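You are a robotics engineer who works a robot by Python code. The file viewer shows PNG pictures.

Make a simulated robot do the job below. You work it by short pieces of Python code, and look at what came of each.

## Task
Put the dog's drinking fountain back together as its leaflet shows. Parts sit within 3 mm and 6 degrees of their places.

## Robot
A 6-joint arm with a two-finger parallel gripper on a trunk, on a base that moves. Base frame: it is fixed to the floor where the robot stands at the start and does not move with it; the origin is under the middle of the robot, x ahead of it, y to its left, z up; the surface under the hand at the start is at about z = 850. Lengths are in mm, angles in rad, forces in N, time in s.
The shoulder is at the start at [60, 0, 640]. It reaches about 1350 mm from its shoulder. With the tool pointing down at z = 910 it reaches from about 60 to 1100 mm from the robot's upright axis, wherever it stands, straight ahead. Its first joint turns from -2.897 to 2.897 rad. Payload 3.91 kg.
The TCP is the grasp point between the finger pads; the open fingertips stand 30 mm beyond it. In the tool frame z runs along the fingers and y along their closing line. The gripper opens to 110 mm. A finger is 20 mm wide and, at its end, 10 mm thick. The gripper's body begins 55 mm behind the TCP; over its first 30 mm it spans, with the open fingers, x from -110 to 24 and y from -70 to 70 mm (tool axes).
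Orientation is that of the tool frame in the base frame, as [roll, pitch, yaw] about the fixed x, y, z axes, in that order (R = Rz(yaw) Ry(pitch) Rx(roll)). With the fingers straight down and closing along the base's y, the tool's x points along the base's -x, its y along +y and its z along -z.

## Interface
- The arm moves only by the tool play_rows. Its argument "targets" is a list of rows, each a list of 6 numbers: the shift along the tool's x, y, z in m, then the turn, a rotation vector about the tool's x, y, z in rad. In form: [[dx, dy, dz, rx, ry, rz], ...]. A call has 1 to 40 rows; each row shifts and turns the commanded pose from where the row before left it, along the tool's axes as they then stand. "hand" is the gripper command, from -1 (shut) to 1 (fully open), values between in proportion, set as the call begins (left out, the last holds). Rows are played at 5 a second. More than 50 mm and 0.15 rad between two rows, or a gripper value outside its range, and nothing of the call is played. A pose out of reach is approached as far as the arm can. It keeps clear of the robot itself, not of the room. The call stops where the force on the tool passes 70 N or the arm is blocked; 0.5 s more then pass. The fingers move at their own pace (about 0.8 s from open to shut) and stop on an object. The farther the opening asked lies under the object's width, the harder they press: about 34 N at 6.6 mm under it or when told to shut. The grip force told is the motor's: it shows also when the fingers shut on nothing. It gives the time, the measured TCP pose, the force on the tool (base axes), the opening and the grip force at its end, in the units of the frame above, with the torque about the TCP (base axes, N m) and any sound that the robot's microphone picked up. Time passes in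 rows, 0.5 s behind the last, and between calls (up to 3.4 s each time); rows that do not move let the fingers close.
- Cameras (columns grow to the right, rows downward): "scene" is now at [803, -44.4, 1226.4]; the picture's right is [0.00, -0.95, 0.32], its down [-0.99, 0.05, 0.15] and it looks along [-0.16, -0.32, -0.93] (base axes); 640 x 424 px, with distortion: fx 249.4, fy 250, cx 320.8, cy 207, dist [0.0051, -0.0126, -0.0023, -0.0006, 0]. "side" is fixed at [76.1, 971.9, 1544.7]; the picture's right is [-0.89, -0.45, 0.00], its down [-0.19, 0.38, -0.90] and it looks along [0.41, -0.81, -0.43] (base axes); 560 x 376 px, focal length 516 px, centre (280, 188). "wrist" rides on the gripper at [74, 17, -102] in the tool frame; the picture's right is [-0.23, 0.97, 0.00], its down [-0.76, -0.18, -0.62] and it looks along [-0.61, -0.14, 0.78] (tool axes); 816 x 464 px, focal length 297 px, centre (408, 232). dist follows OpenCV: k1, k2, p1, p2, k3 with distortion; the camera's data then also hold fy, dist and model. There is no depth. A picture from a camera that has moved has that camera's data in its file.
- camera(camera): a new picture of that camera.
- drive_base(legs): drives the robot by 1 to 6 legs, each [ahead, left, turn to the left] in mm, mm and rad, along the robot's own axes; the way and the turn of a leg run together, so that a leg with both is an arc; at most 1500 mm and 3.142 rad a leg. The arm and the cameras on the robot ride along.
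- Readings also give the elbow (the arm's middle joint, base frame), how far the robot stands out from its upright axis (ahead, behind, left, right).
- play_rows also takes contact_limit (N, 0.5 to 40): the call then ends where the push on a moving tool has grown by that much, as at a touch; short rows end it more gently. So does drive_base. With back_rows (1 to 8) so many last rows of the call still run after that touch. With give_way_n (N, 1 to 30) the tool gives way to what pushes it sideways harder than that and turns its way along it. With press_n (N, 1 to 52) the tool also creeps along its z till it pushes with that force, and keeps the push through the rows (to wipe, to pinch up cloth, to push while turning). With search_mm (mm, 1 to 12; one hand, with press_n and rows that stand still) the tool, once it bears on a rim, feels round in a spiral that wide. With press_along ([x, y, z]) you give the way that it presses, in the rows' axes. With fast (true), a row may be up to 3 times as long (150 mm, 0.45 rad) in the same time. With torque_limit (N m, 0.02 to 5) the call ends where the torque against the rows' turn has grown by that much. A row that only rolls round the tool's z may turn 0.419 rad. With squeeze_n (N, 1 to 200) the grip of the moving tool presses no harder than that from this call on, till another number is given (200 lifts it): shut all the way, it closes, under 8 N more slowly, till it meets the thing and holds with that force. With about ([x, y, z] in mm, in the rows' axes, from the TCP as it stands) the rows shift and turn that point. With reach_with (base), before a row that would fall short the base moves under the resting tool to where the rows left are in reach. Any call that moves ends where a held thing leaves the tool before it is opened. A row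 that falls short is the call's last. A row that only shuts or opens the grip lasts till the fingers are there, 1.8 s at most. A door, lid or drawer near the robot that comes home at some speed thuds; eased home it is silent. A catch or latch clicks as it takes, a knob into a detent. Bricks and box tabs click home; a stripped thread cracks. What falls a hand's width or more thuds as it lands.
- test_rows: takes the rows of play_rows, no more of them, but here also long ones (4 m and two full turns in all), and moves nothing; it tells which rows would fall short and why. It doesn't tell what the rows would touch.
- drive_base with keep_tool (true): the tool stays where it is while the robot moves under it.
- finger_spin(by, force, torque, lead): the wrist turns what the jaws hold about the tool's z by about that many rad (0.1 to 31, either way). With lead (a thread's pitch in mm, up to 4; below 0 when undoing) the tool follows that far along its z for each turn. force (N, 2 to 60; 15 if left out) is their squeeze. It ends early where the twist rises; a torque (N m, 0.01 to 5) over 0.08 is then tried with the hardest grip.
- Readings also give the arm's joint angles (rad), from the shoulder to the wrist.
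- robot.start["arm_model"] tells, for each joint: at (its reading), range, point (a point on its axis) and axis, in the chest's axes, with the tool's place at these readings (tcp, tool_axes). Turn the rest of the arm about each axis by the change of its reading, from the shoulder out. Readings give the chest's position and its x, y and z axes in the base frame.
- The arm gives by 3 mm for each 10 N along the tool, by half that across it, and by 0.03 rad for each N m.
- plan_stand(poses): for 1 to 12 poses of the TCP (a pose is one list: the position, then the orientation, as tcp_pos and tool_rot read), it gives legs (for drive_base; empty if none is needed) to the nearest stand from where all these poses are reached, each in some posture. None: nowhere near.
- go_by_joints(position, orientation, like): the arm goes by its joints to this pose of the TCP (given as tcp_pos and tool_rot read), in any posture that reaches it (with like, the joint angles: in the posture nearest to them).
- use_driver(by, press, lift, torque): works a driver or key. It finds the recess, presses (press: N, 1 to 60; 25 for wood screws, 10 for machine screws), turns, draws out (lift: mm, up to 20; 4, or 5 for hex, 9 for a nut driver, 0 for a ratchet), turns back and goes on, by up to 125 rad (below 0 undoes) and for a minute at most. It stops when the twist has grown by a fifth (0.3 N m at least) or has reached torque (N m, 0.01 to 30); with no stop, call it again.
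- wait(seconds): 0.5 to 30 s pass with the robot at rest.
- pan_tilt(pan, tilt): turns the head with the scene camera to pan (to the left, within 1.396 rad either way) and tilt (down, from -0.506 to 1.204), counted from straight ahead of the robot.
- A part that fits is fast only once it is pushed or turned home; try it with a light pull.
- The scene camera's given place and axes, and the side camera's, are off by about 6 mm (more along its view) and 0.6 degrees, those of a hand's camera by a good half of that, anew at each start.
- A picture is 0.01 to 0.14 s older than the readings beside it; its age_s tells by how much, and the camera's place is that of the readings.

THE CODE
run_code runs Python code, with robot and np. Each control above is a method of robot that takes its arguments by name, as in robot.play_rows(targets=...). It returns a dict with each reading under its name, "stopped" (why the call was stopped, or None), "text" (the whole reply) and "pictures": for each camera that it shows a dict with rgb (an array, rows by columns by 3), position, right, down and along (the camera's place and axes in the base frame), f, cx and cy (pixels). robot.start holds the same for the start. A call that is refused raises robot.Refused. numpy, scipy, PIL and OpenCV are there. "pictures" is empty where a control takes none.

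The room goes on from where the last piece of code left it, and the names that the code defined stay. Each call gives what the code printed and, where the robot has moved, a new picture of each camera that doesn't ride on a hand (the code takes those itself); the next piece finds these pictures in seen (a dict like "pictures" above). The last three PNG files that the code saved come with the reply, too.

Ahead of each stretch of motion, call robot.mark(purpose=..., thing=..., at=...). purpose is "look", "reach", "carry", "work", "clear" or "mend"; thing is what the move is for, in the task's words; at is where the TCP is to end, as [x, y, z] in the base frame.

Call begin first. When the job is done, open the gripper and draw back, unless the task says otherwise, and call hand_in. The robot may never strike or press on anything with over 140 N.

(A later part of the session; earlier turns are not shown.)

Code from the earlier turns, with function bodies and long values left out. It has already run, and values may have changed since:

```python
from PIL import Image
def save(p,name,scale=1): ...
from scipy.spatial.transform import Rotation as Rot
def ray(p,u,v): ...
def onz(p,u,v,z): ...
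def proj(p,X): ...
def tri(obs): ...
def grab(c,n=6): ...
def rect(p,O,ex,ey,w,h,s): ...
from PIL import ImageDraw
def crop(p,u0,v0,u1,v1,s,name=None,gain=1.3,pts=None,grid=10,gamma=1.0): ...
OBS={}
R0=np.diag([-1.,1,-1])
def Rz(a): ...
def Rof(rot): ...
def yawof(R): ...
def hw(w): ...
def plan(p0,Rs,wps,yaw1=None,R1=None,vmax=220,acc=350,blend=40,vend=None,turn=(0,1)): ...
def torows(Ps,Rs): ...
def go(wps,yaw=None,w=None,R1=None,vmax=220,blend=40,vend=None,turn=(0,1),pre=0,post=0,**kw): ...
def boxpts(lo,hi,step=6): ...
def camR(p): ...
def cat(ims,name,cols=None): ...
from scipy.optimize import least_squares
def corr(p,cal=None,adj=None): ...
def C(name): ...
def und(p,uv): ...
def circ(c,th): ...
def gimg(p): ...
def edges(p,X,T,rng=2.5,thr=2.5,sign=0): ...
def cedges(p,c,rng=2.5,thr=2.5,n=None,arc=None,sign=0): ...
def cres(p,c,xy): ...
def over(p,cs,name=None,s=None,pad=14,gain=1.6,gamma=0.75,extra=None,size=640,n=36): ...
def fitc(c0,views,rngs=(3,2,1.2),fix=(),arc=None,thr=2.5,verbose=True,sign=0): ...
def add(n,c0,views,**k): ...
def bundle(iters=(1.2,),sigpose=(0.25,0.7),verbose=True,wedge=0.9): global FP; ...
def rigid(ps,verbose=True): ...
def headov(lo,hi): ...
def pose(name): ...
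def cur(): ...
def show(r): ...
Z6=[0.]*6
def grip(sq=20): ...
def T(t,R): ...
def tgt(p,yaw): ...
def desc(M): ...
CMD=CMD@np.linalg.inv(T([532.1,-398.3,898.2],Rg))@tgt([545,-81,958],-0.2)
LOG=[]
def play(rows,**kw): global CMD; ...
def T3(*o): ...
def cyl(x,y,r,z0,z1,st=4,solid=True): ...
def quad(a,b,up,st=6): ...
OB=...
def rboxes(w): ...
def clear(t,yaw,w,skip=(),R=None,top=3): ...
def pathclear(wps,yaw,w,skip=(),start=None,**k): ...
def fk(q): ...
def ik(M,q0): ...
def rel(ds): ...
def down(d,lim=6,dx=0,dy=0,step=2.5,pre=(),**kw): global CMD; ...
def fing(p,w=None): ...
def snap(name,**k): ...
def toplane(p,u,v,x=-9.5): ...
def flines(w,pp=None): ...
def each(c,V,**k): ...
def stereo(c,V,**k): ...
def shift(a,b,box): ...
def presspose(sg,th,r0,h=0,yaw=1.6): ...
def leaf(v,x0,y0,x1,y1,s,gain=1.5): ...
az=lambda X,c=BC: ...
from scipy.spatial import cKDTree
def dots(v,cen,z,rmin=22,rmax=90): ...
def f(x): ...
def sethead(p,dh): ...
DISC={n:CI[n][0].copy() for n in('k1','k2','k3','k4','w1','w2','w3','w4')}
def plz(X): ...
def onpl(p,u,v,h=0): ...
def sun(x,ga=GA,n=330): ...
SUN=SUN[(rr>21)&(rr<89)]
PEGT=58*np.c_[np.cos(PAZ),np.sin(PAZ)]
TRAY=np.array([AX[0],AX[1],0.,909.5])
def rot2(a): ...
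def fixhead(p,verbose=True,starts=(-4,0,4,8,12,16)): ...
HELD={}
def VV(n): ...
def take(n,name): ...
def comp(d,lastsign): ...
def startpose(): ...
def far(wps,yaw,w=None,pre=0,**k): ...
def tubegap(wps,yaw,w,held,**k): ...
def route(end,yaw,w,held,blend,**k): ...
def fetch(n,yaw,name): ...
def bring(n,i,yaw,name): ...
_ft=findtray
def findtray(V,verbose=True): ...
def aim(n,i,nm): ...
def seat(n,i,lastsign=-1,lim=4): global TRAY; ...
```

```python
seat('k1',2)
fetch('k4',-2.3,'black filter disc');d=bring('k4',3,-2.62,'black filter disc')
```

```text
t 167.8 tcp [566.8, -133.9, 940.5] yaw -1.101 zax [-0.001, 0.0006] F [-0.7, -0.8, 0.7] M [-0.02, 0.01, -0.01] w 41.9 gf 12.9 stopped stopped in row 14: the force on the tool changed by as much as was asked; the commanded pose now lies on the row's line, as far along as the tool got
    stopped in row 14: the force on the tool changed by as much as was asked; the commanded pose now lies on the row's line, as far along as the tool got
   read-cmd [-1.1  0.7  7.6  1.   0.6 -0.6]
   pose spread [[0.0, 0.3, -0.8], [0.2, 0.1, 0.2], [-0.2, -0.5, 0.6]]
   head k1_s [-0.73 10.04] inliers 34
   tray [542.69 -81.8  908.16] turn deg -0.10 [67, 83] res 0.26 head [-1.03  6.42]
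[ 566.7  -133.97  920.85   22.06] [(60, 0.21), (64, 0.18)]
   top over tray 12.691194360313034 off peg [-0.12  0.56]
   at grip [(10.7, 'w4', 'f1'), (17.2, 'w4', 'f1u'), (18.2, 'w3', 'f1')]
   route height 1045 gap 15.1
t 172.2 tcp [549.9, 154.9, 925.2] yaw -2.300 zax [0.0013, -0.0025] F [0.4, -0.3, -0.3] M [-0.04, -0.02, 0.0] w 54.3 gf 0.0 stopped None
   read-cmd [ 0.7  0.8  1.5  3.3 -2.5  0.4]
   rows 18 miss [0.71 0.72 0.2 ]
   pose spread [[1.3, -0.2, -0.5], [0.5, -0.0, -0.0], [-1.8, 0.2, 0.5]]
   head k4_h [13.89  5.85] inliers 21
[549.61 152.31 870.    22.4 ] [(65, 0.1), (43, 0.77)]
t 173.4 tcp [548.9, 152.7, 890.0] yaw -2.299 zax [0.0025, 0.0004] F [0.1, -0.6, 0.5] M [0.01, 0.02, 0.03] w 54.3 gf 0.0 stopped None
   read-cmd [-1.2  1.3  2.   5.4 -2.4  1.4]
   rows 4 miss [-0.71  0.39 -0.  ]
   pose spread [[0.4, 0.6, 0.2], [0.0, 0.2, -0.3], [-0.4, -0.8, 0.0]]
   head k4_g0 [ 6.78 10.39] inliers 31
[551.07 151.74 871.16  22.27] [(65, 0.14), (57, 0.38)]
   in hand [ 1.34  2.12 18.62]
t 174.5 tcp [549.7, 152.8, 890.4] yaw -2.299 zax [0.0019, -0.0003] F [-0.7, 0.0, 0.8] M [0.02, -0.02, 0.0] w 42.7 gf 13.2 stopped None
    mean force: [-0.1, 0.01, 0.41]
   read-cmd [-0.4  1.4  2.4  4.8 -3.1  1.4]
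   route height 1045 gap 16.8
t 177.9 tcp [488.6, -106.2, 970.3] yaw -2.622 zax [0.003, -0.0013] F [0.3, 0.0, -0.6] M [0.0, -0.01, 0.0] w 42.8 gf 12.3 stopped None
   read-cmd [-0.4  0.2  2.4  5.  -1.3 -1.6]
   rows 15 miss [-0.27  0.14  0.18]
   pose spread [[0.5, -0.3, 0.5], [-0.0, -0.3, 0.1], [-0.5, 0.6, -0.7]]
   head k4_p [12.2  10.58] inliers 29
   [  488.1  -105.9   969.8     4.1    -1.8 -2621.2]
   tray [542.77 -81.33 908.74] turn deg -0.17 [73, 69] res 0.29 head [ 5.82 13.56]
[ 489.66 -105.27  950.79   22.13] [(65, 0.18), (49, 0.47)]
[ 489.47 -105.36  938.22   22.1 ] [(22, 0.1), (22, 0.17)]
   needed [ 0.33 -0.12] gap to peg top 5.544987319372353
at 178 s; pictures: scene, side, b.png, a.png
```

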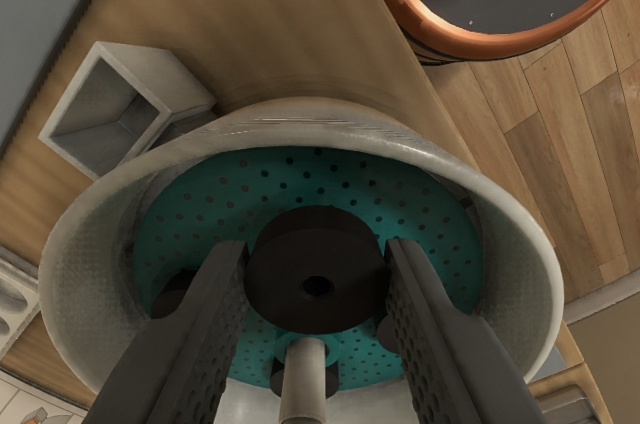

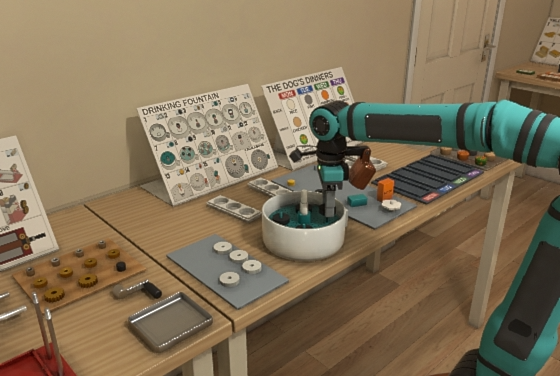

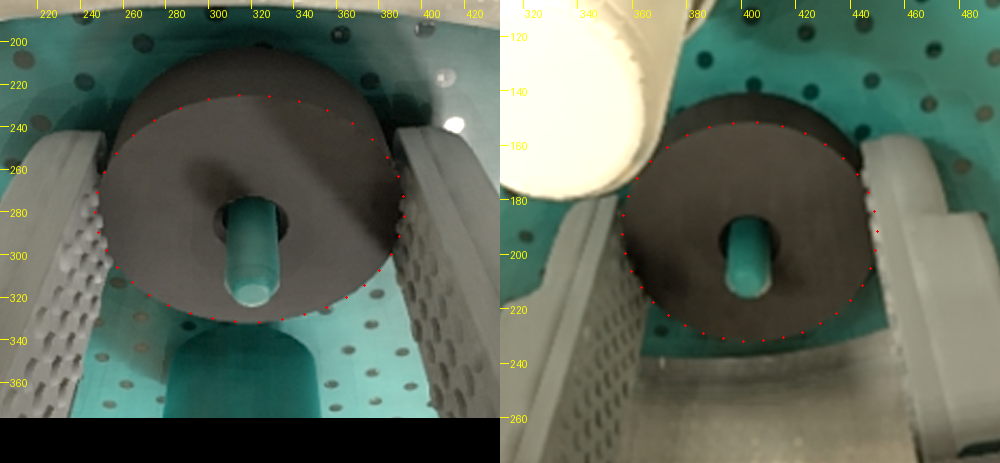

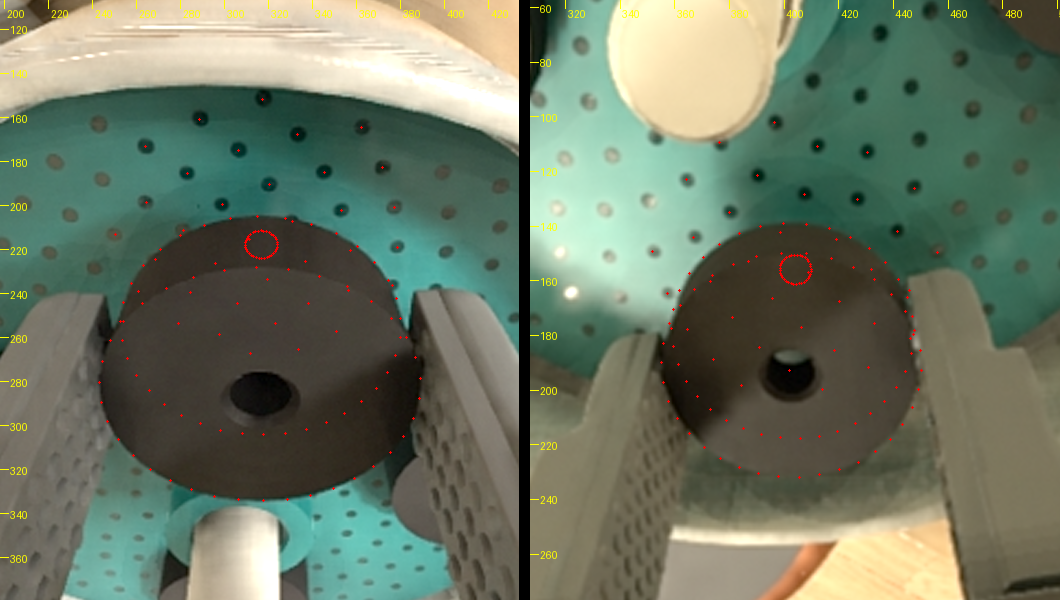

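```python
def dhprior(p):
    y=yawof(Rof(p['rot']));return np.array([5.7+6.8*np.sin(y-0.5),7.2-6.2*np.cos(y-0.5)])
def fixhead(p,verbose=True,starts=None):
    R=Rof(p['rot']);q={k:v for k,v in p.items()};x0=dhprior(p);x=x0.copy()
    def cam(x): sethead(q,x);return corr(q)
    X,Tn=flines(p['width']-0.2);Xw=X@R.T+p['tcp'];Tw=Tn@R.T
    E,ok,b=edges(cam(x),Xw,Tw,1.5,1.5)
    def f(x):
        c=cam(x);uv=proj(c,Xw);t=proj(c,Xw+0.05*Tw)-uv;t/=np.linalg.norm(t,axis=1,keepdims=True)
        d=E-uv;return (d[:,0]*t[:,1]-d[:,1]*t[:,0])[ok]
    so=least_squares(f,x,loss='cauchy',f_scale=0.8);x=x0+np.clip(0.4*(so.x-x0),-1,1);sethead(p,x)
seat('k4',3)
fetch('w3',-2.4,'white filter disc');d=bring('w3',3,-2.62,'white filter disc')
```

```text
t 180.9 tcp [486.8, -106.5, 940.6] yaw -2.622 zax [0.003, -0.0013] F [1.7, 0.2, 0.2] M [0.02, -0.03, -0.02] w 42.8 gf 12.5 stopped stopped in row 13: the force on the tool changed by as much as was asked; the commanded pose now lies on the row's line, as far along as the tool got
    stopped in row 13: the force on the tool changed by as much as was asked; the commanded pose now lies on the row's line, as far along as the tool got
   read-cmd [-2.  -0.1  9.1  5.  -1.3 -1.6]
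   pose spread [[0.4, -0.3, 0.3], [0.8, 0.1, 0.2], [-1.2, 0.2, -0.5]]
   tray [541.79 -81.78 908.85] turn deg -0.71 [66, 52] res 0.50 head [ 5.92 13.05]
[ 487.84 -105.65  921.38   22.13] [(66, 0.14), (62, 0.26)]
   top over tray 12.531866658800368 off peg [-0.95 -0.31]
   at grip [(27.2, 'w4', 'f1'), (31.2, 'w4', 'f1u'), (31.9, 'w2', 'f1u')]
   route height 1045 gap 9.0
t 185.3 tcp [611.8, 163.3, 926.0] yaw -2.402 zax [0.0002, -0.0047] F [-0.1, -0.4, -0.8] M [-0.01, -0.01, 0.04] w 53.7 gf 0.1 stopped None
   read-cmd [-2.2 -0.2  1.4  2.2 -4.7 -1.6]
   rows 17 miss [-2.26 -0.28  1.  ]
   pose spread [[-0.3, 0.1, 0.3], [0.4, 0.5, -0.2], [-0.0, -0.6, -0.1]]
[613.83 161.91 868.66  22.14] [(69, 0.12), (70, 0.14)]
t 186.5 tcp [615.7, 163.4, 892.4] yaw -2.405 zax [0.0054, 0.0] F [0.1, 0.7, 0.7] M [0.02, 0.04, -0.01] w 53.7 gf 0.0 stopped None
   read-cmd [ 0.1  1.1  2.1  8.3 -3.3 -4.6]
   rows 4 miss [1.87 1.49 1.04]
   pose spread [[0.7, 0.4, 0.6], [-0.3, -0.4, -0.3], [-0.3, 0.0, -0.3]]
[614.36 162.86 869.05  22.18] [(68, 0.15), (68, 0.3)]
   in hand [-0.69 -0.37 22.78]
t 187.7 tcp [615.6, 163.4, 892.7] yaw -2.403 zax [0.0004, -0.0004] F [0.3, -1.0, 0.7] M [0.0, 0.02, 0.03] w 43.2 gf 12.3 stopped None
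    mean force: [0.37, 0.01, -0.11]
   read-cmd [ 0.   1.1  2.4  3.3 -3.7 -2.6]
   route height 1045 gap 18.3
t 191.3 tcp [488.2, -106.4, 970.3] yaw -2.618 zax [-0.0006, -0.001] F [-0.1, -0.8, 0.1] M [0.01, 0.03, 0.0] w 42.2 gf 13.0 stopped None
   read-cmd [-1.8 -1.4  0.7  1.4 -1.   2.4]
   rows 16 miss [-1.68 -1.53 -1.48]
   pose spread [[0.2, -0.6, -0.2], [0.1, 0.7, -0.0], [-0.3, -0.1, 0.2]]
   [  488.   -105.8   970.5     0.7    -1.  -2617.4]
   tray [542.59 -82.56 909.4 ] turn deg -0.75 [84, 60] res 0.31 head [ 5.5  13.86]
[ 487.57 -106.26  947.85   22.13] [(68, 0.12), (61, 0.19)]
[ 487.7  -106.22  937.32   22.1 ] [(22, 0.13), (23, 0.13)]
   needed [2.01 0.17] gap to peg top 4.452289112409744
at 191 s; pictures: scene, side, b.png, a.png
```

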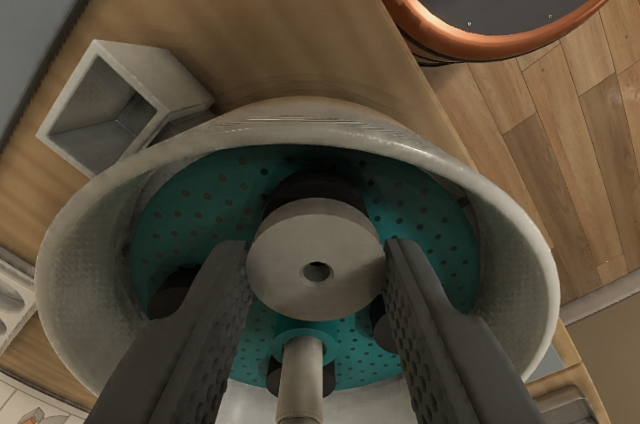

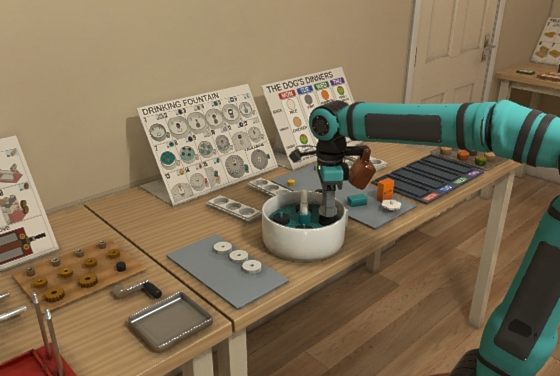

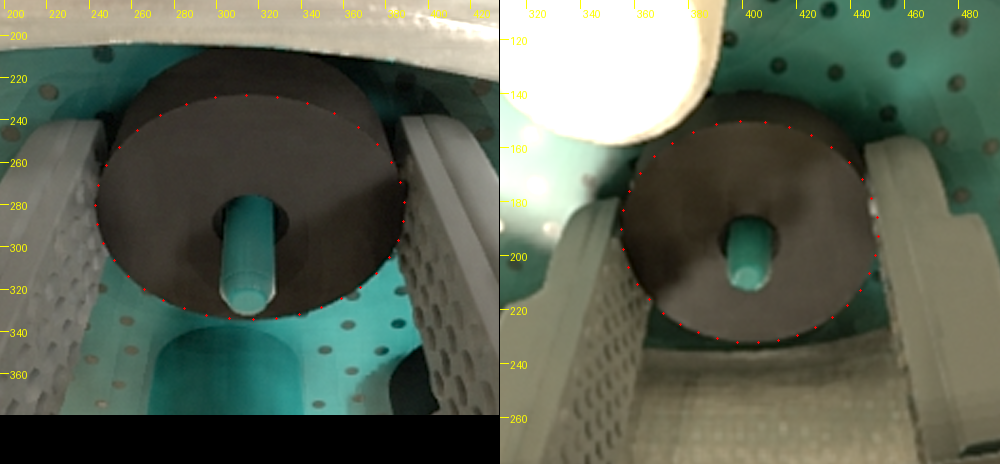

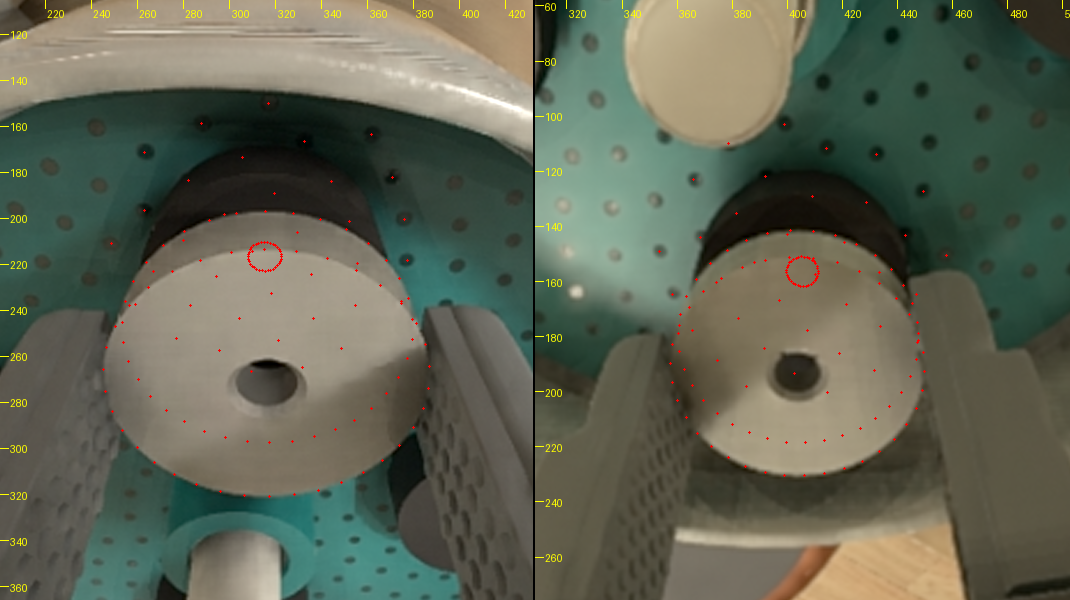

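```python
def settle(n,i,lastsign=-1):
    if np.linalg.norm(HELD['d'])>1.5:
        d=comp(HELD['d']*0.85,lastsign);gap=HELD['h'][2]-HELD['th']-HELD['x'][3]-24.5;dz=max(gap-2.5,1)
        play(rel([[d[0]/2,d[1]/2,-dz/2]]*2));t,_=cur();tg=np.array([-t[1],t[0]-60]);lastsign=np.sign(d@tg) if abs(d@tg)/500>0.15 else lastsign
        aim(n,i,n+'_p2')
    seat(n,i,lastsign)
HELD['th']=10.2
settle('w3',3)
fetch('w1',-0.85,'white filter disc');HELD['th']=10.2;d=bring('w1',2,-1.1,'white filter disc')
```

```text
t 192.1 tcp [490.1, -105.3, 968.2] yaw -2.618 zax [-0.0006, -0.001] F [0.1, -0.4, -0.7] M [-0.05, 0.02, -0.01] w 42.2 gf 13.2 stopped None
   read-cmd [-1.6 -0.1 -0.1  1.4 -1.   2.4]
   pose spread [[0.3, 0.1, 0.3], [0.4, -0.1, 0.3], [-0.7, 0.0, -0.6]]
   [  489.8  -105.4   967.9     0.2    -1.  -2618. ]
   tray [542.52 -81.83 908.61] turn deg -0.82 [90, 60] res 0.28 head [ 5.78 14.02]
[ 489.34 -105.82  945.23   22.14] [(69, 0.1), (62, 0.12)]
[ 489.43 -105.78  934.73   22.1 ] [(22, 0.11), (23, 0.1)]
   needed [0.14 0.53] gap to peg top 1.9136863272372011
t 194.2 tcp [490.3, -103.6, 955.1] yaw -2.618 zax [-0.0006, -0.001] F [-0.3, 0.9, 0.5] M [-0.03, 0.0, 0.0] w 42.2 gf 13.6 stopped stopped in row 8: the force on the tool changed by as much as was asked; the commanded pose now lies on the row's line, as far along as the tool got
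    stopped in row 8: the force on the tool changed by as much as was asked; the commanded pose now lies on the row's line, as far along as the tool got
   read-cmd [-1.5  1.   7.2  1.4 -1.   2.4]
   pose spread [[0.2, 0.5, 0.3], [0.3, -0.2, -0.5], [-0.5, -0.3, 0.3]]
   tray [542.78 -81.37 909.62] turn deg -0.86 [79, 55] res 0.41 head [ 5.85 13.26]
[ 489.63 -104.53  932.22   22.17] [(68, 0.19), (65, 0.17)]
   top over tray 22.600172685074085 off peg [-0.1   0.26]
   at grip [(16.6, 'w2', 'f2'), (23.1, 'w2', 'f2u'), (34.6, 'bowl', 'body')]
   route height 1045 gap 13.1
t 200.0 tcp [697.9, 59.2, 924.1] yaw -0.854 zax [0.0009, -0.0019] F [0.0, 0.3, 0.9] M [-0.02, -0.02, 0.01] w 54.2 gf 0.0 stopped None
   read-cmd [-1.5  1.8 -0.3  2.9 -1.9 -3.6]
   rows 26 miss [-1.6   1.68 -0.9 ]
   pose spread [[-0.8, 0.9, -0.2], [0.3, -0.1, 0.3], [0.5, -0.7, -0.1]]
[699.5   56.63 867.74  22.09] [(70, 0.14), (69, 0.19)]
t 201.2 tcp [699.1, 55.8, 891.6] yaw -0.854 zax [0.0022, -0.0034] F [0.3, -0.3, 0.6] M [0.03, 0.0, -0.02] w 54.2 gf 0.0 stopped None
   read-cmd [-1.   0.   1.1  5.4 -4.6 -3.6]
   rows 4 miss [-0.4  -0.83  1.16]
   pose spread [[0.5, -0.2, 0.7], [0.2, -0.1, -0.2], [-0.7, 0.3, -0.5]]
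[699.3   56.81 868.1   22.06] [(70, 0.15), (69, 0.35)]
   in hand [ 0.26  1.04 22.81]
t 202.5 tcp [699.2, 56.1, 889.8] yaw -0.854 zax [-0.0006, -0.0032] F [0.0, -1.2, 0.3] M [0.0, 0.0, 0.0] w 42.0 gf 12.8 stopped None
    mean force: [-0.16, 0.04, 0.11]
   read-cmd [-0.9  0.3 -0.7  2.6 -4.4 -3.6]
   route height 1000 gap 14.2
t 205.2 tcp [564.9, -135.2, 972.7] yaw -1.101 zax [-0.0001, 0.0011] F [-0.3, 0.5, 0.0] M [-0.02, -0.01, -0.01] w 42.2 gf 12.8 stopped None
   read-cmd [-1.3 -0.3 -0.8  1.9  1.1 -0.6]
   rows 12 miss [-1.17 -0.4   0.19]
   pose spread [[0.4, 0.0, -0.5], [0.2, 0.1, -0.0], [-0.6, -0.2, 0.5]]
   [  564.5  -135.2   973.2    -0.2     1.3 -1100.1]
   tray [543.37 -81.71 908.18] turn deg -0.85 [73, 66] res 0.19 head [-1.38  6.34]
[ 564.26 -134.7   950.89   22.09] [(62, 0.16), (61, 0.16)]
[ 564.27 -134.54  940.55   22.1 ] [(22, 0.1), (22, 0.12)]
   needed [ 2.54 -0.06] gap to peg top 8.00417760616881
at 205 s; pictures: scene, side, b.png, a.png
```

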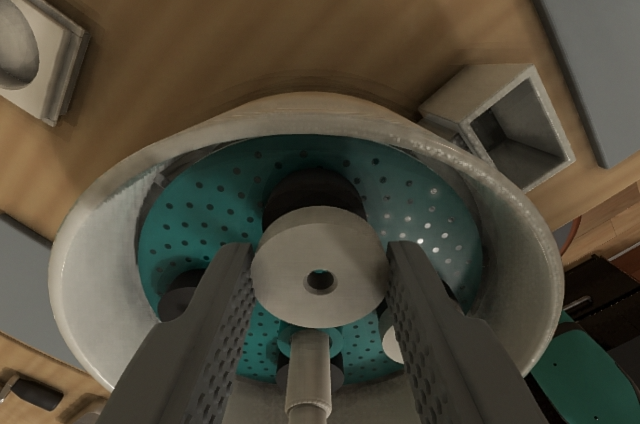

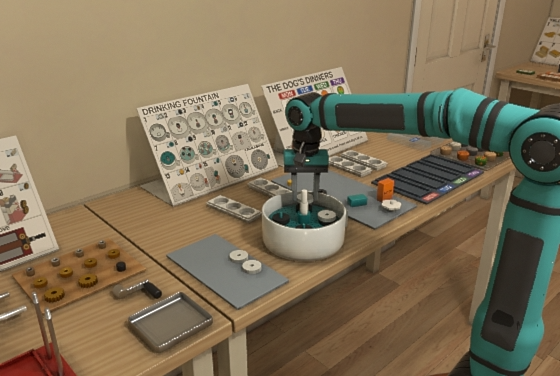

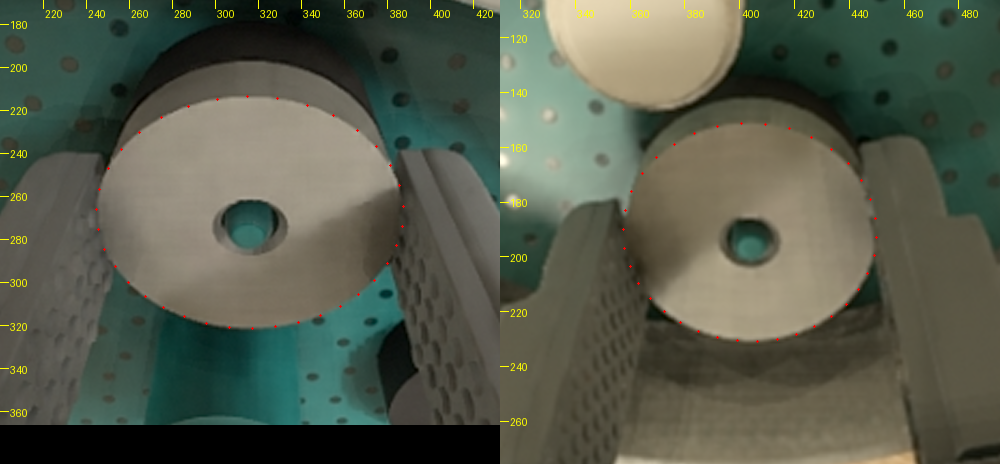

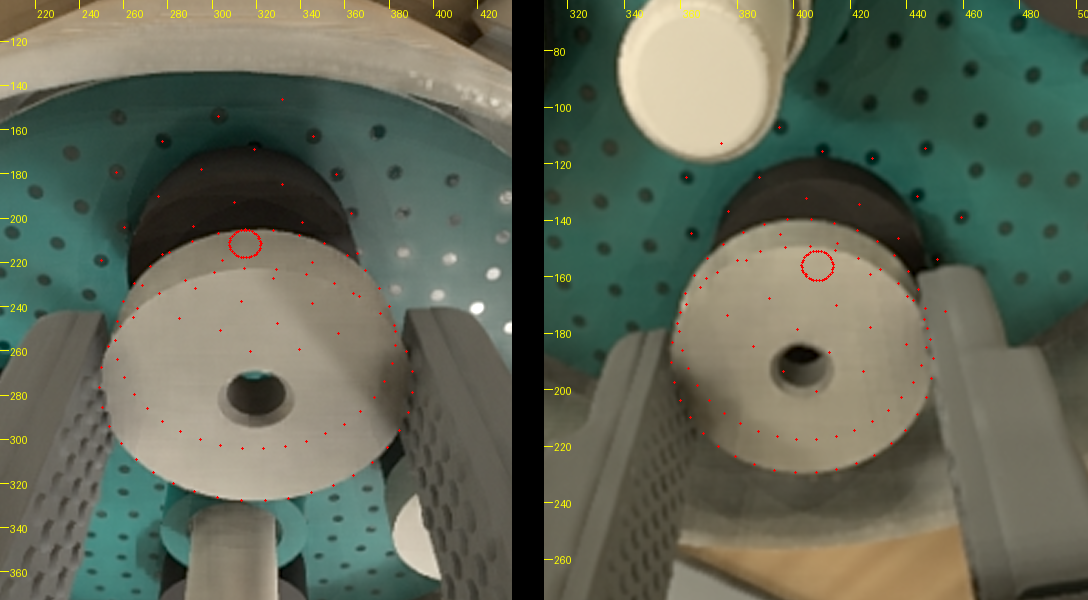

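```python
def startpose(n=7):
    t,R=cur();Rc=Rot.from_rotvec([0,-0.002,0]).as_matrix()@CMD[:3,:3];off=np.mean([(M[:2,3]-Cm[:2,3]) for _,Cm,M,_,_ in LOG[-n:]],0)+[-0.2,0.1]
    return np.array([CMD[0,3]+off[0],CMD[1,3]+off[1],t[2]]),Rc
settle('w1',2)
fetch('w2',0.1,'white filter disc');HELD['th']=10.2;d=bring('w2',1,0.4,'white filter disc')
```

```text
t 205.9 tcp [567.1, -135.0, 968.0] yaw -1.101 zax [-0.0001, 0.0011] F [-0.3, 0.7, -0.7] M [0.04, 0.01, -0.02] w 42.2 gf 12.6 stopped None
   read-cmd [-1.2  0.3  0.   1.9  1.1 -0.6]
   pose spread [[0.3, 0.6, 0.4], [-0.0, 0.1, -0.4], [-0.3, -0.7, 0.0]]
   [  566.8  -135.6   967.6    -0.1     1.6 -1099.9]
   tray [543.49 -81.66 908.65] turn deg -0.85 [69, 68] res 0.20 head [-1.32  7.5 ]
[ 566.53 -135.02  945.54   22.06] [(65, 0.13), (63, 0.17)]
[ 566.51 -134.88  935.23   22.1 ] [(22, 0.09), (22, 0.09)]
   needed [0.38 0.3 ] gap to peg top 2.188540558221007
t 208.1 tcp [566.5, -135.0, 952.8] yaw -1.101 zax [-0.0001, 0.0011] F [-0.2, 0.0, 0.5] M [0.02, -0.03, -0.02] w 42.2 gf 12.7 stopped stopped in row 8: the force on the tool changed by as much as was asked; the commanded pose now lies on the row's line, as far along as the tool got
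    stopped in row 8: the force on the tool changed by as much as was asked; the commanded pose now lies on the row's line, as far along as the tool got
   read-cmd [-1.8  0.3  5.5  1.9  1.1 -0.6]
   pose spread [[0.5, 0.8, -0.1], [-0.1, 0.1, 0.4], [-0.4, -1.0, -0.2]]
   tray [542.93 -81.65 908.12] turn deg -1.04 [73, 63] res 0.24 head [-0.99  7.34]
[ 565.72 -135.23  930.98   22.09] [(65, 0.14), (64, 0.15)]
   top over tray 22.855349717281456 off peg [-0.47 -0.45]
   at grip [(13.2, 'bowl', 'body'), (14.9, 'w4', 'f1'), (21.9, 'w4', 'f1u')]
   route height 1045 gap 13.9
t 212.3 tcp [645.6, 72.2, 925.2] yaw 0.101 zax [0.0004, -0.0036] F [-0.1, -0.8, -0.1] M [0.0, -0.01, -0.03] w 54.1 gf 0.0 stopped None
   read-cmd [ 0.5 -0.7  1.   2.4 -3.6  0.6]
   rows 18 miss [ 2.   -1.24  0.2 ]
   pose spread [[0.4, -1.4, 0.2], [-0.1, 0.1, 0.2], [-0.3, 1.3, -0.4]]
[643.87  72.64 867.54  22.07] [(70, 0.13), (70, 0.14)]
t 213.5 tcp [643.0, 72.3, 890.8] yaw 0.100 zax [0.0004, 0.0057] F [-0.1, 0.6, 0.4] M [0.01, 0.01, 0.01] w 54.1 gf 0.0 stopped None
   read-cmd [-0.7  0.3  1.4  1.4  2.5 -0.4]
   rows 4 miss [-0.87 -0.34  0.56]
   pose spread [[0.3, -0.4, -0.2], [0.5, -0.3, 0.3], [-0.7, 0.7, -0.0]]
[643.32  73.23 867.4   22.04] [(70, 0.19), (70, 0.25)]
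   in hand [-0.65  0.37 23.64]
t 214.6 tcp [643.2, 72.7, 890.5] yaw 0.100 zax [0.0024, 0.0059] F [0.9, -0.2, 0.7] M [-0.01, -0.01, 0.02] w 42.5 gf 13.1 stopped None
    mean force: [0.39, -0.14, 0.13]
   read-cmd [-0.5  0.7  1.1  3.4  2.7 -0.4]
   route height 1000 gap 12.5
t 217.0 tcp [594.8, -59.9, 972.5] yaw 0.402 zax [-0.0001, 0.0028] F [0.2, 0.3, -0.6] M [0.02, -0.02, -0.02] w 42.5 gf 12.9 stopped None
   read-cmd [-1.7 -1.1  0.1  1.9  2.8  1.6]
   rows 10 miss [-0.46 -1.32 -0.84]
   pose spread [[-0.4, -1.1, -0.8], [0.1, -0.2, 1.1], [0.3, 1.3, -0.3]]
   [595.2 -58.8 973.3   0.6   2.3 401.2]
   tray [543.08 -81.12 906.69] turn deg -1.05 [67, 69] res 0.21 head [4.77 0.64]
[596.05 -58.37 950.21  21.99] [(59, 0.15), (61, 0.28)]
[595.94 -58.39 940.08  22.1 ] [(22, 0.11), (22, 0.1)]
   needed [0.16 0.5 ] gap to peg top 8.816379631070618
at 217 s; pictures: scene, side, b.png, a.png
```

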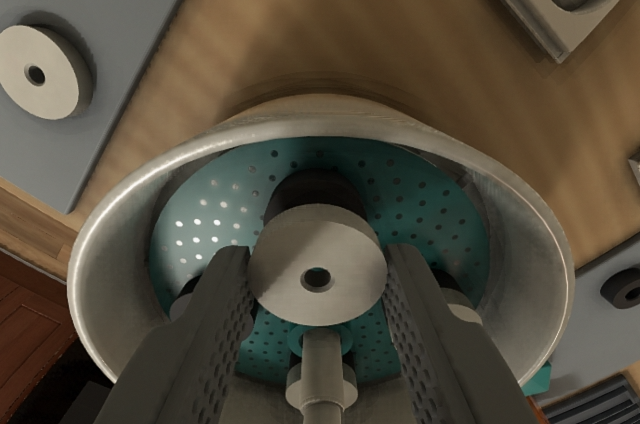

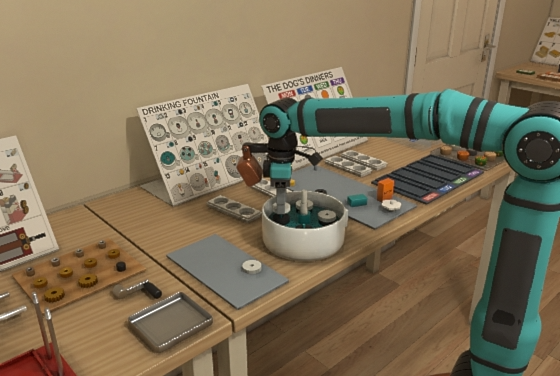

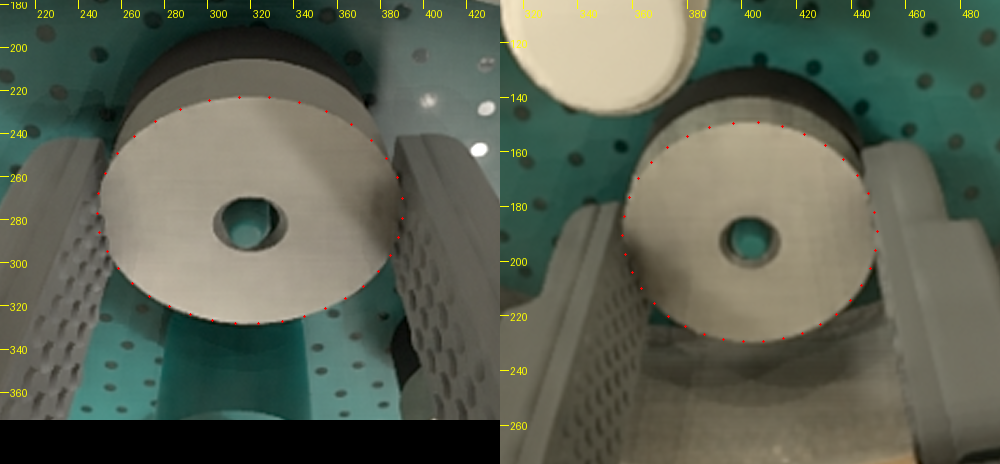

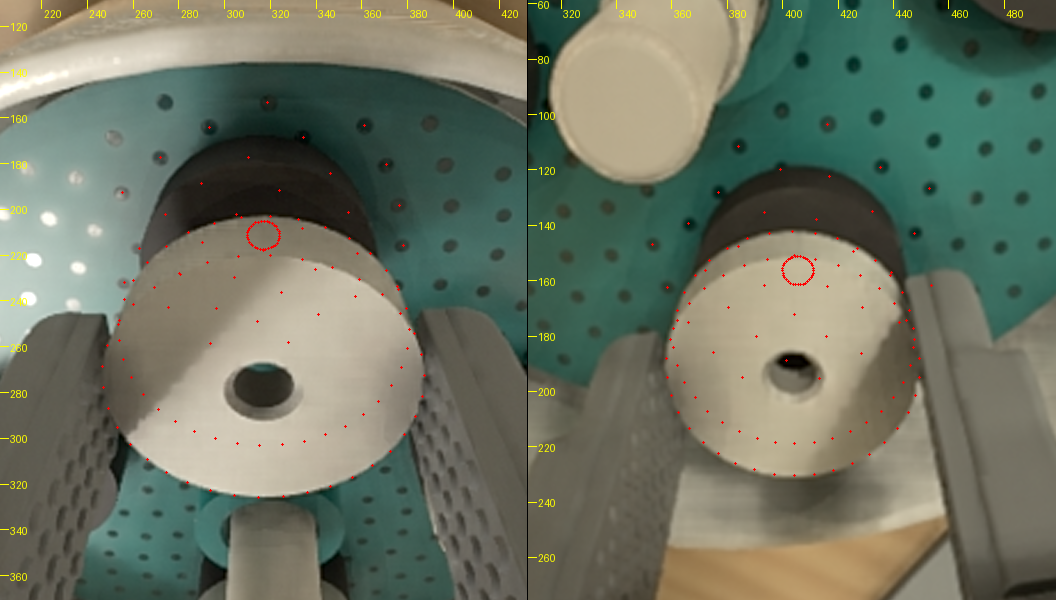

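```python
settle('w2',1)
fetch('w4',1.3,'white filter disc');HELD['th']=10.2;d=bring('w4',0,1.9,'white filter disc')
```

```text
t 219.4 tcp [594.3, -57.9, 954.9] yaw 0.402 zax [0.0017, 0.0036] F [0.7, 0.3, 1.1] M [0.0, -0.02, -0.01] w 42.5 gf 13.2 stopped stopped in row 10: the force on the tool changed by as much as was asked; the commanded pose now lies on the row's line, as far along as the tool got
    stopped in row 10: the force on the tool changed by as much as was asked; the commanded pose now lies on the row's line, as far along as the tool got
   read-cmd [-2.2  0.8  9.9  3.7  3.6  1.6]
   pose spread [[-0.1, -0.1, 0.6], [0.7, -0.0, -0.3], [-0.5, 0.1, -0.3]]
   tray [542.1  -81.33 908.37] turn deg -0.98 [63, 61] res 0.25 head [4.88 1.19]
[595.31 -57.41 931.38  22.  ] [(68, 0.12), (66, 0.26)]
   top over tray 23.00398760211965 off peg [0.09 0.61]
   at grip [(30.0, 'bowl', 'wcam'), (51.9, 'on1', 'wcam'), (55.5, 'on0', 'wcam')]
   route height 1000 gap 18.2
t 222.9 tcp [593.3, 99.0, 924.1] yaw 1.302 zax [0.0018, 0.0005] F [-0.1, -0.5, 0.2] M [-0.02, 0.02, 0.0] w 53.8 gf 0.0 stopped None
   read-cmd [-1.7  1.5 -1.   3.8  0.5  1.6]
   rows 14 miss [-0.47  1.31 -0.9 ]
   pose spread [[0.0, -0.5, -0.1], [0.7, -0.3, 0.3], [-0.7, 0.8, -0.2]]
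[593.12  97.27 867.53  22.08] [(70, 0.12), (69, 0.17)]
t 224.2 tcp [594.8, 96.4, 891.3] yaw 1.300 zax [0.0008, 0.0008] F [0.3, 0.3, -0.4] M [0.0, -0.02, -0.05] w 53.8 gf 0.1 stopped None
   read-cmd [ 0.   1.1  0.2  3.4  0.6 -0.4]
   rows 4 miss [ 1.68 -0.87  1.07]
   pose spread [[0.7, -0.4, -0.2], [0.5, 0.1, -0.3], [-1.2, 0.3, 0.5]]
[593.41  97.23 868.18  22.07] [(70, 0.14), (68, 0.2)]
   in hand [-0.21  0.78 23.3 ]
t 225.2 tcp [595.0, 96.3, 891.1] yaw 1.300 zax [-0.0018, -0.0005] F [-0.2, 0.4, 0.2] M [0.02, -0.03, -0.05] w 43.0 gf 13.0 stopped None
    mean force: [-0.19, 0.1, 0.26]
   read-cmd [ 0.2  1.   0.   0.8 -0.7 -0.4]
   route height 1000 gap 18.7
t 227.5 tcp [519.1, -28.9, 973.6] yaw 1.902 zax [-0.0018, 0.0004] F [0.1, 0.6, 0.3] M [-0.02, 0.01, 0.0] w 43.0 gf 12.8 stopped None
   read-cmd [-1.4  0.4  0.4  0.2  0.4  1.6]
   rows 10 miss [-0.08 -0.35  0.6 ]
   pose spread [[1.1, -0.9, 0.4], [0.4, 0.1, -0.5], [-1.5, 0.8, 0.1]]
   [ 518.   -28.   973.2   -2.    -0.5 1900.7]
   tray [542.41 -81.35 908.66] turn deg -0.98 [68, 65] res 0.20 head [11.56  5.05]
[517.52 -27.26 950.61  22.09] [(70, 0.16), (64, 0.29)]
[517.61 -27.41 940.18  22.1 ] [(22, 0.1), (22, 0.21)]
   needed [ 1.58 -0.98] gap to peg top 7.254930153331202
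at 227 s; pictures: scene, side, b.png, a.png
```

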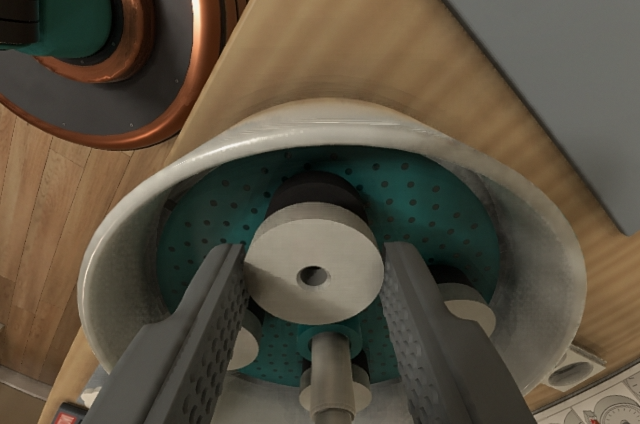

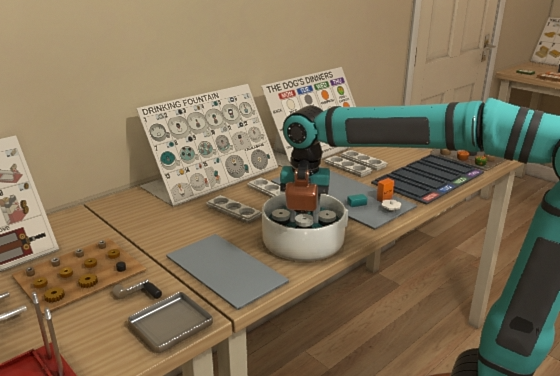

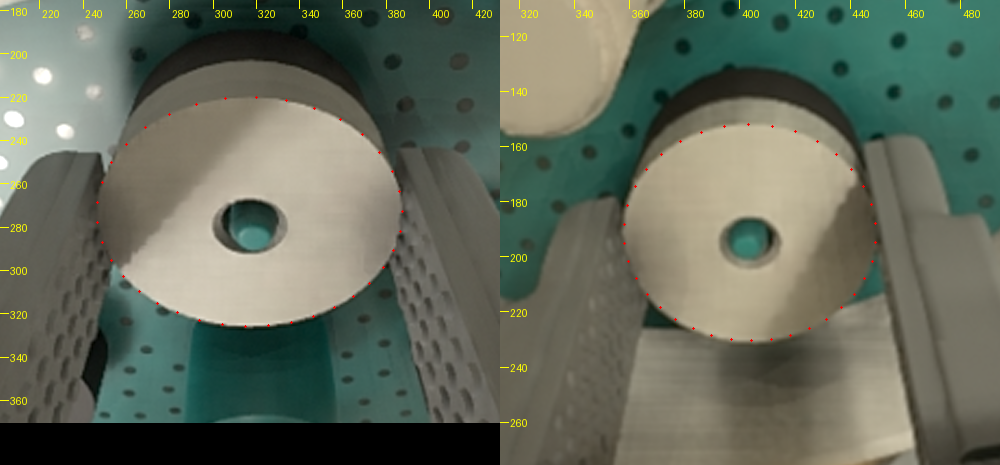

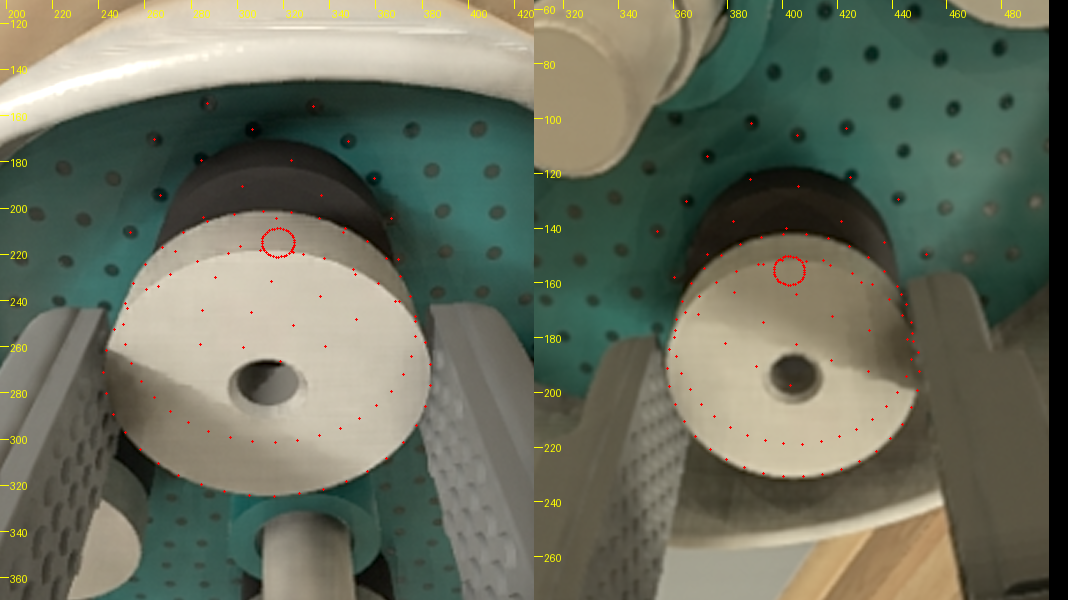

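```python
settle('w4',0)
d=grab('side',10);d['cam']='side';d['name']='late';d['tcp']=np.zeros(3);d['g']=gimg(d);OBS['late_si']=d
LID=T3(('late_si',381,117.8),('a_sc',633,220.5))
def ortho(v,z,x0,x1,y0,y1,s):
    return Image.fromarray(np.clip(rect(C(v),np.array([x1,y1,z]),np.array([0,-1.,0]),np.array([-1.,0,0]),y1-y0,x1-x0,s)*1.4,0,255).astype(np.uint8))
ims=[]
for v in('late_si','c_sc','k4_p_sc'):
    im=ortho(v,0,-900,700,-1400,400,0.33);dr=ImageDraw.Draw(im)
    for cx,cy in((0,0),(-130,-463)):
        u,w_=(400-cy)*0.33,(700-cx)*0.33;dr.ellipse([u-100,w_-100,u+100,w_+100],outline='red')
    ims.append(im)
cat(ims,'a.png',3)
crop(d,340,80,560,230,7,'c.png',1.3,None,20)
print(onz(C('c_sc'),158,217,850),onz(C('a_sc'),349,392,850),onz(C('late_si'),535,150,850))
```

```text
t 228.2 tcp [522.0, -30.2, 968.4] yaw 1.902 zax [-0.0018, 0.0004] F [-0.6, 0.1, 0.5] M [-0.01, 0.01, 0.03] w 43.0 gf 12.8 stopped None
   read-cmd [ 0.2 -0.1  0.   0.2  0.4  1.6]
   pose spread [[1.0, -1.2, 0.3], [-0.1, -0.1, 0.1], [-0.9, 1.3, -0.4]]
   [ 521.   -29.   968.1   -2.2   -0.7 1900.1]
   tray [542.84 -81.3  908.24] turn deg -0.97 [77, 63] res 0.20 head [11.51  5.21]
[520.45 -28.28 945.52  22.08] [(70, 0.15), (67, 0.32)]
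[520.51 -28.45 935.06  22.1 ] [(22, 0.11), (22, 0.2)]
   needed [-0.92  0.09] gap to peg top 2.5807129626855385
t 230.3 tcp [518.8, -30.2, 953.3] yaw 1.902 zax [-0.0018, 0.0004] F [1.5, 0.9, 0.1] M [-0.02, -0.02, 0.03] w 43.0 gf 12.9 stopped stopped in row 8: the force on the tool changed by as much as was asked; the commanded pose now lies on the row's line, as far along as the tool got
    stopped in row 8: the force on the tool changed by as much as was asked; the commanded pose now lies on the row's line, as far along as the tool got
   read-cmd [-2.1 -0.2  6.   0.2  0.4  1.6]
   pose spread [[0.7, -1.0, -0.3], [0.4, -0.2, 0.1], [-1.2, 1.2, 0.3]]
   tray [541.99 -81.35 908.39] turn deg -0.81 [63, 60] res 0.28 head [11.79  5.25]
[517.62 -28.43 931.33  22.1 ] [(69, 0.16), (69, 0.19)]
   top over tray 22.942205159251102 off peg [-0.91 -0.13]
[  640.85 -1089.96   879.44] [-0.   0.2  0.5  0.1]
[546.72 269.3  850.  ] [ 370.37 -226.22  850.  ] [   40.34 -1058.68   850.  ]
at 230 s; pictures: scene, side, b.png, a.png, c.png
```

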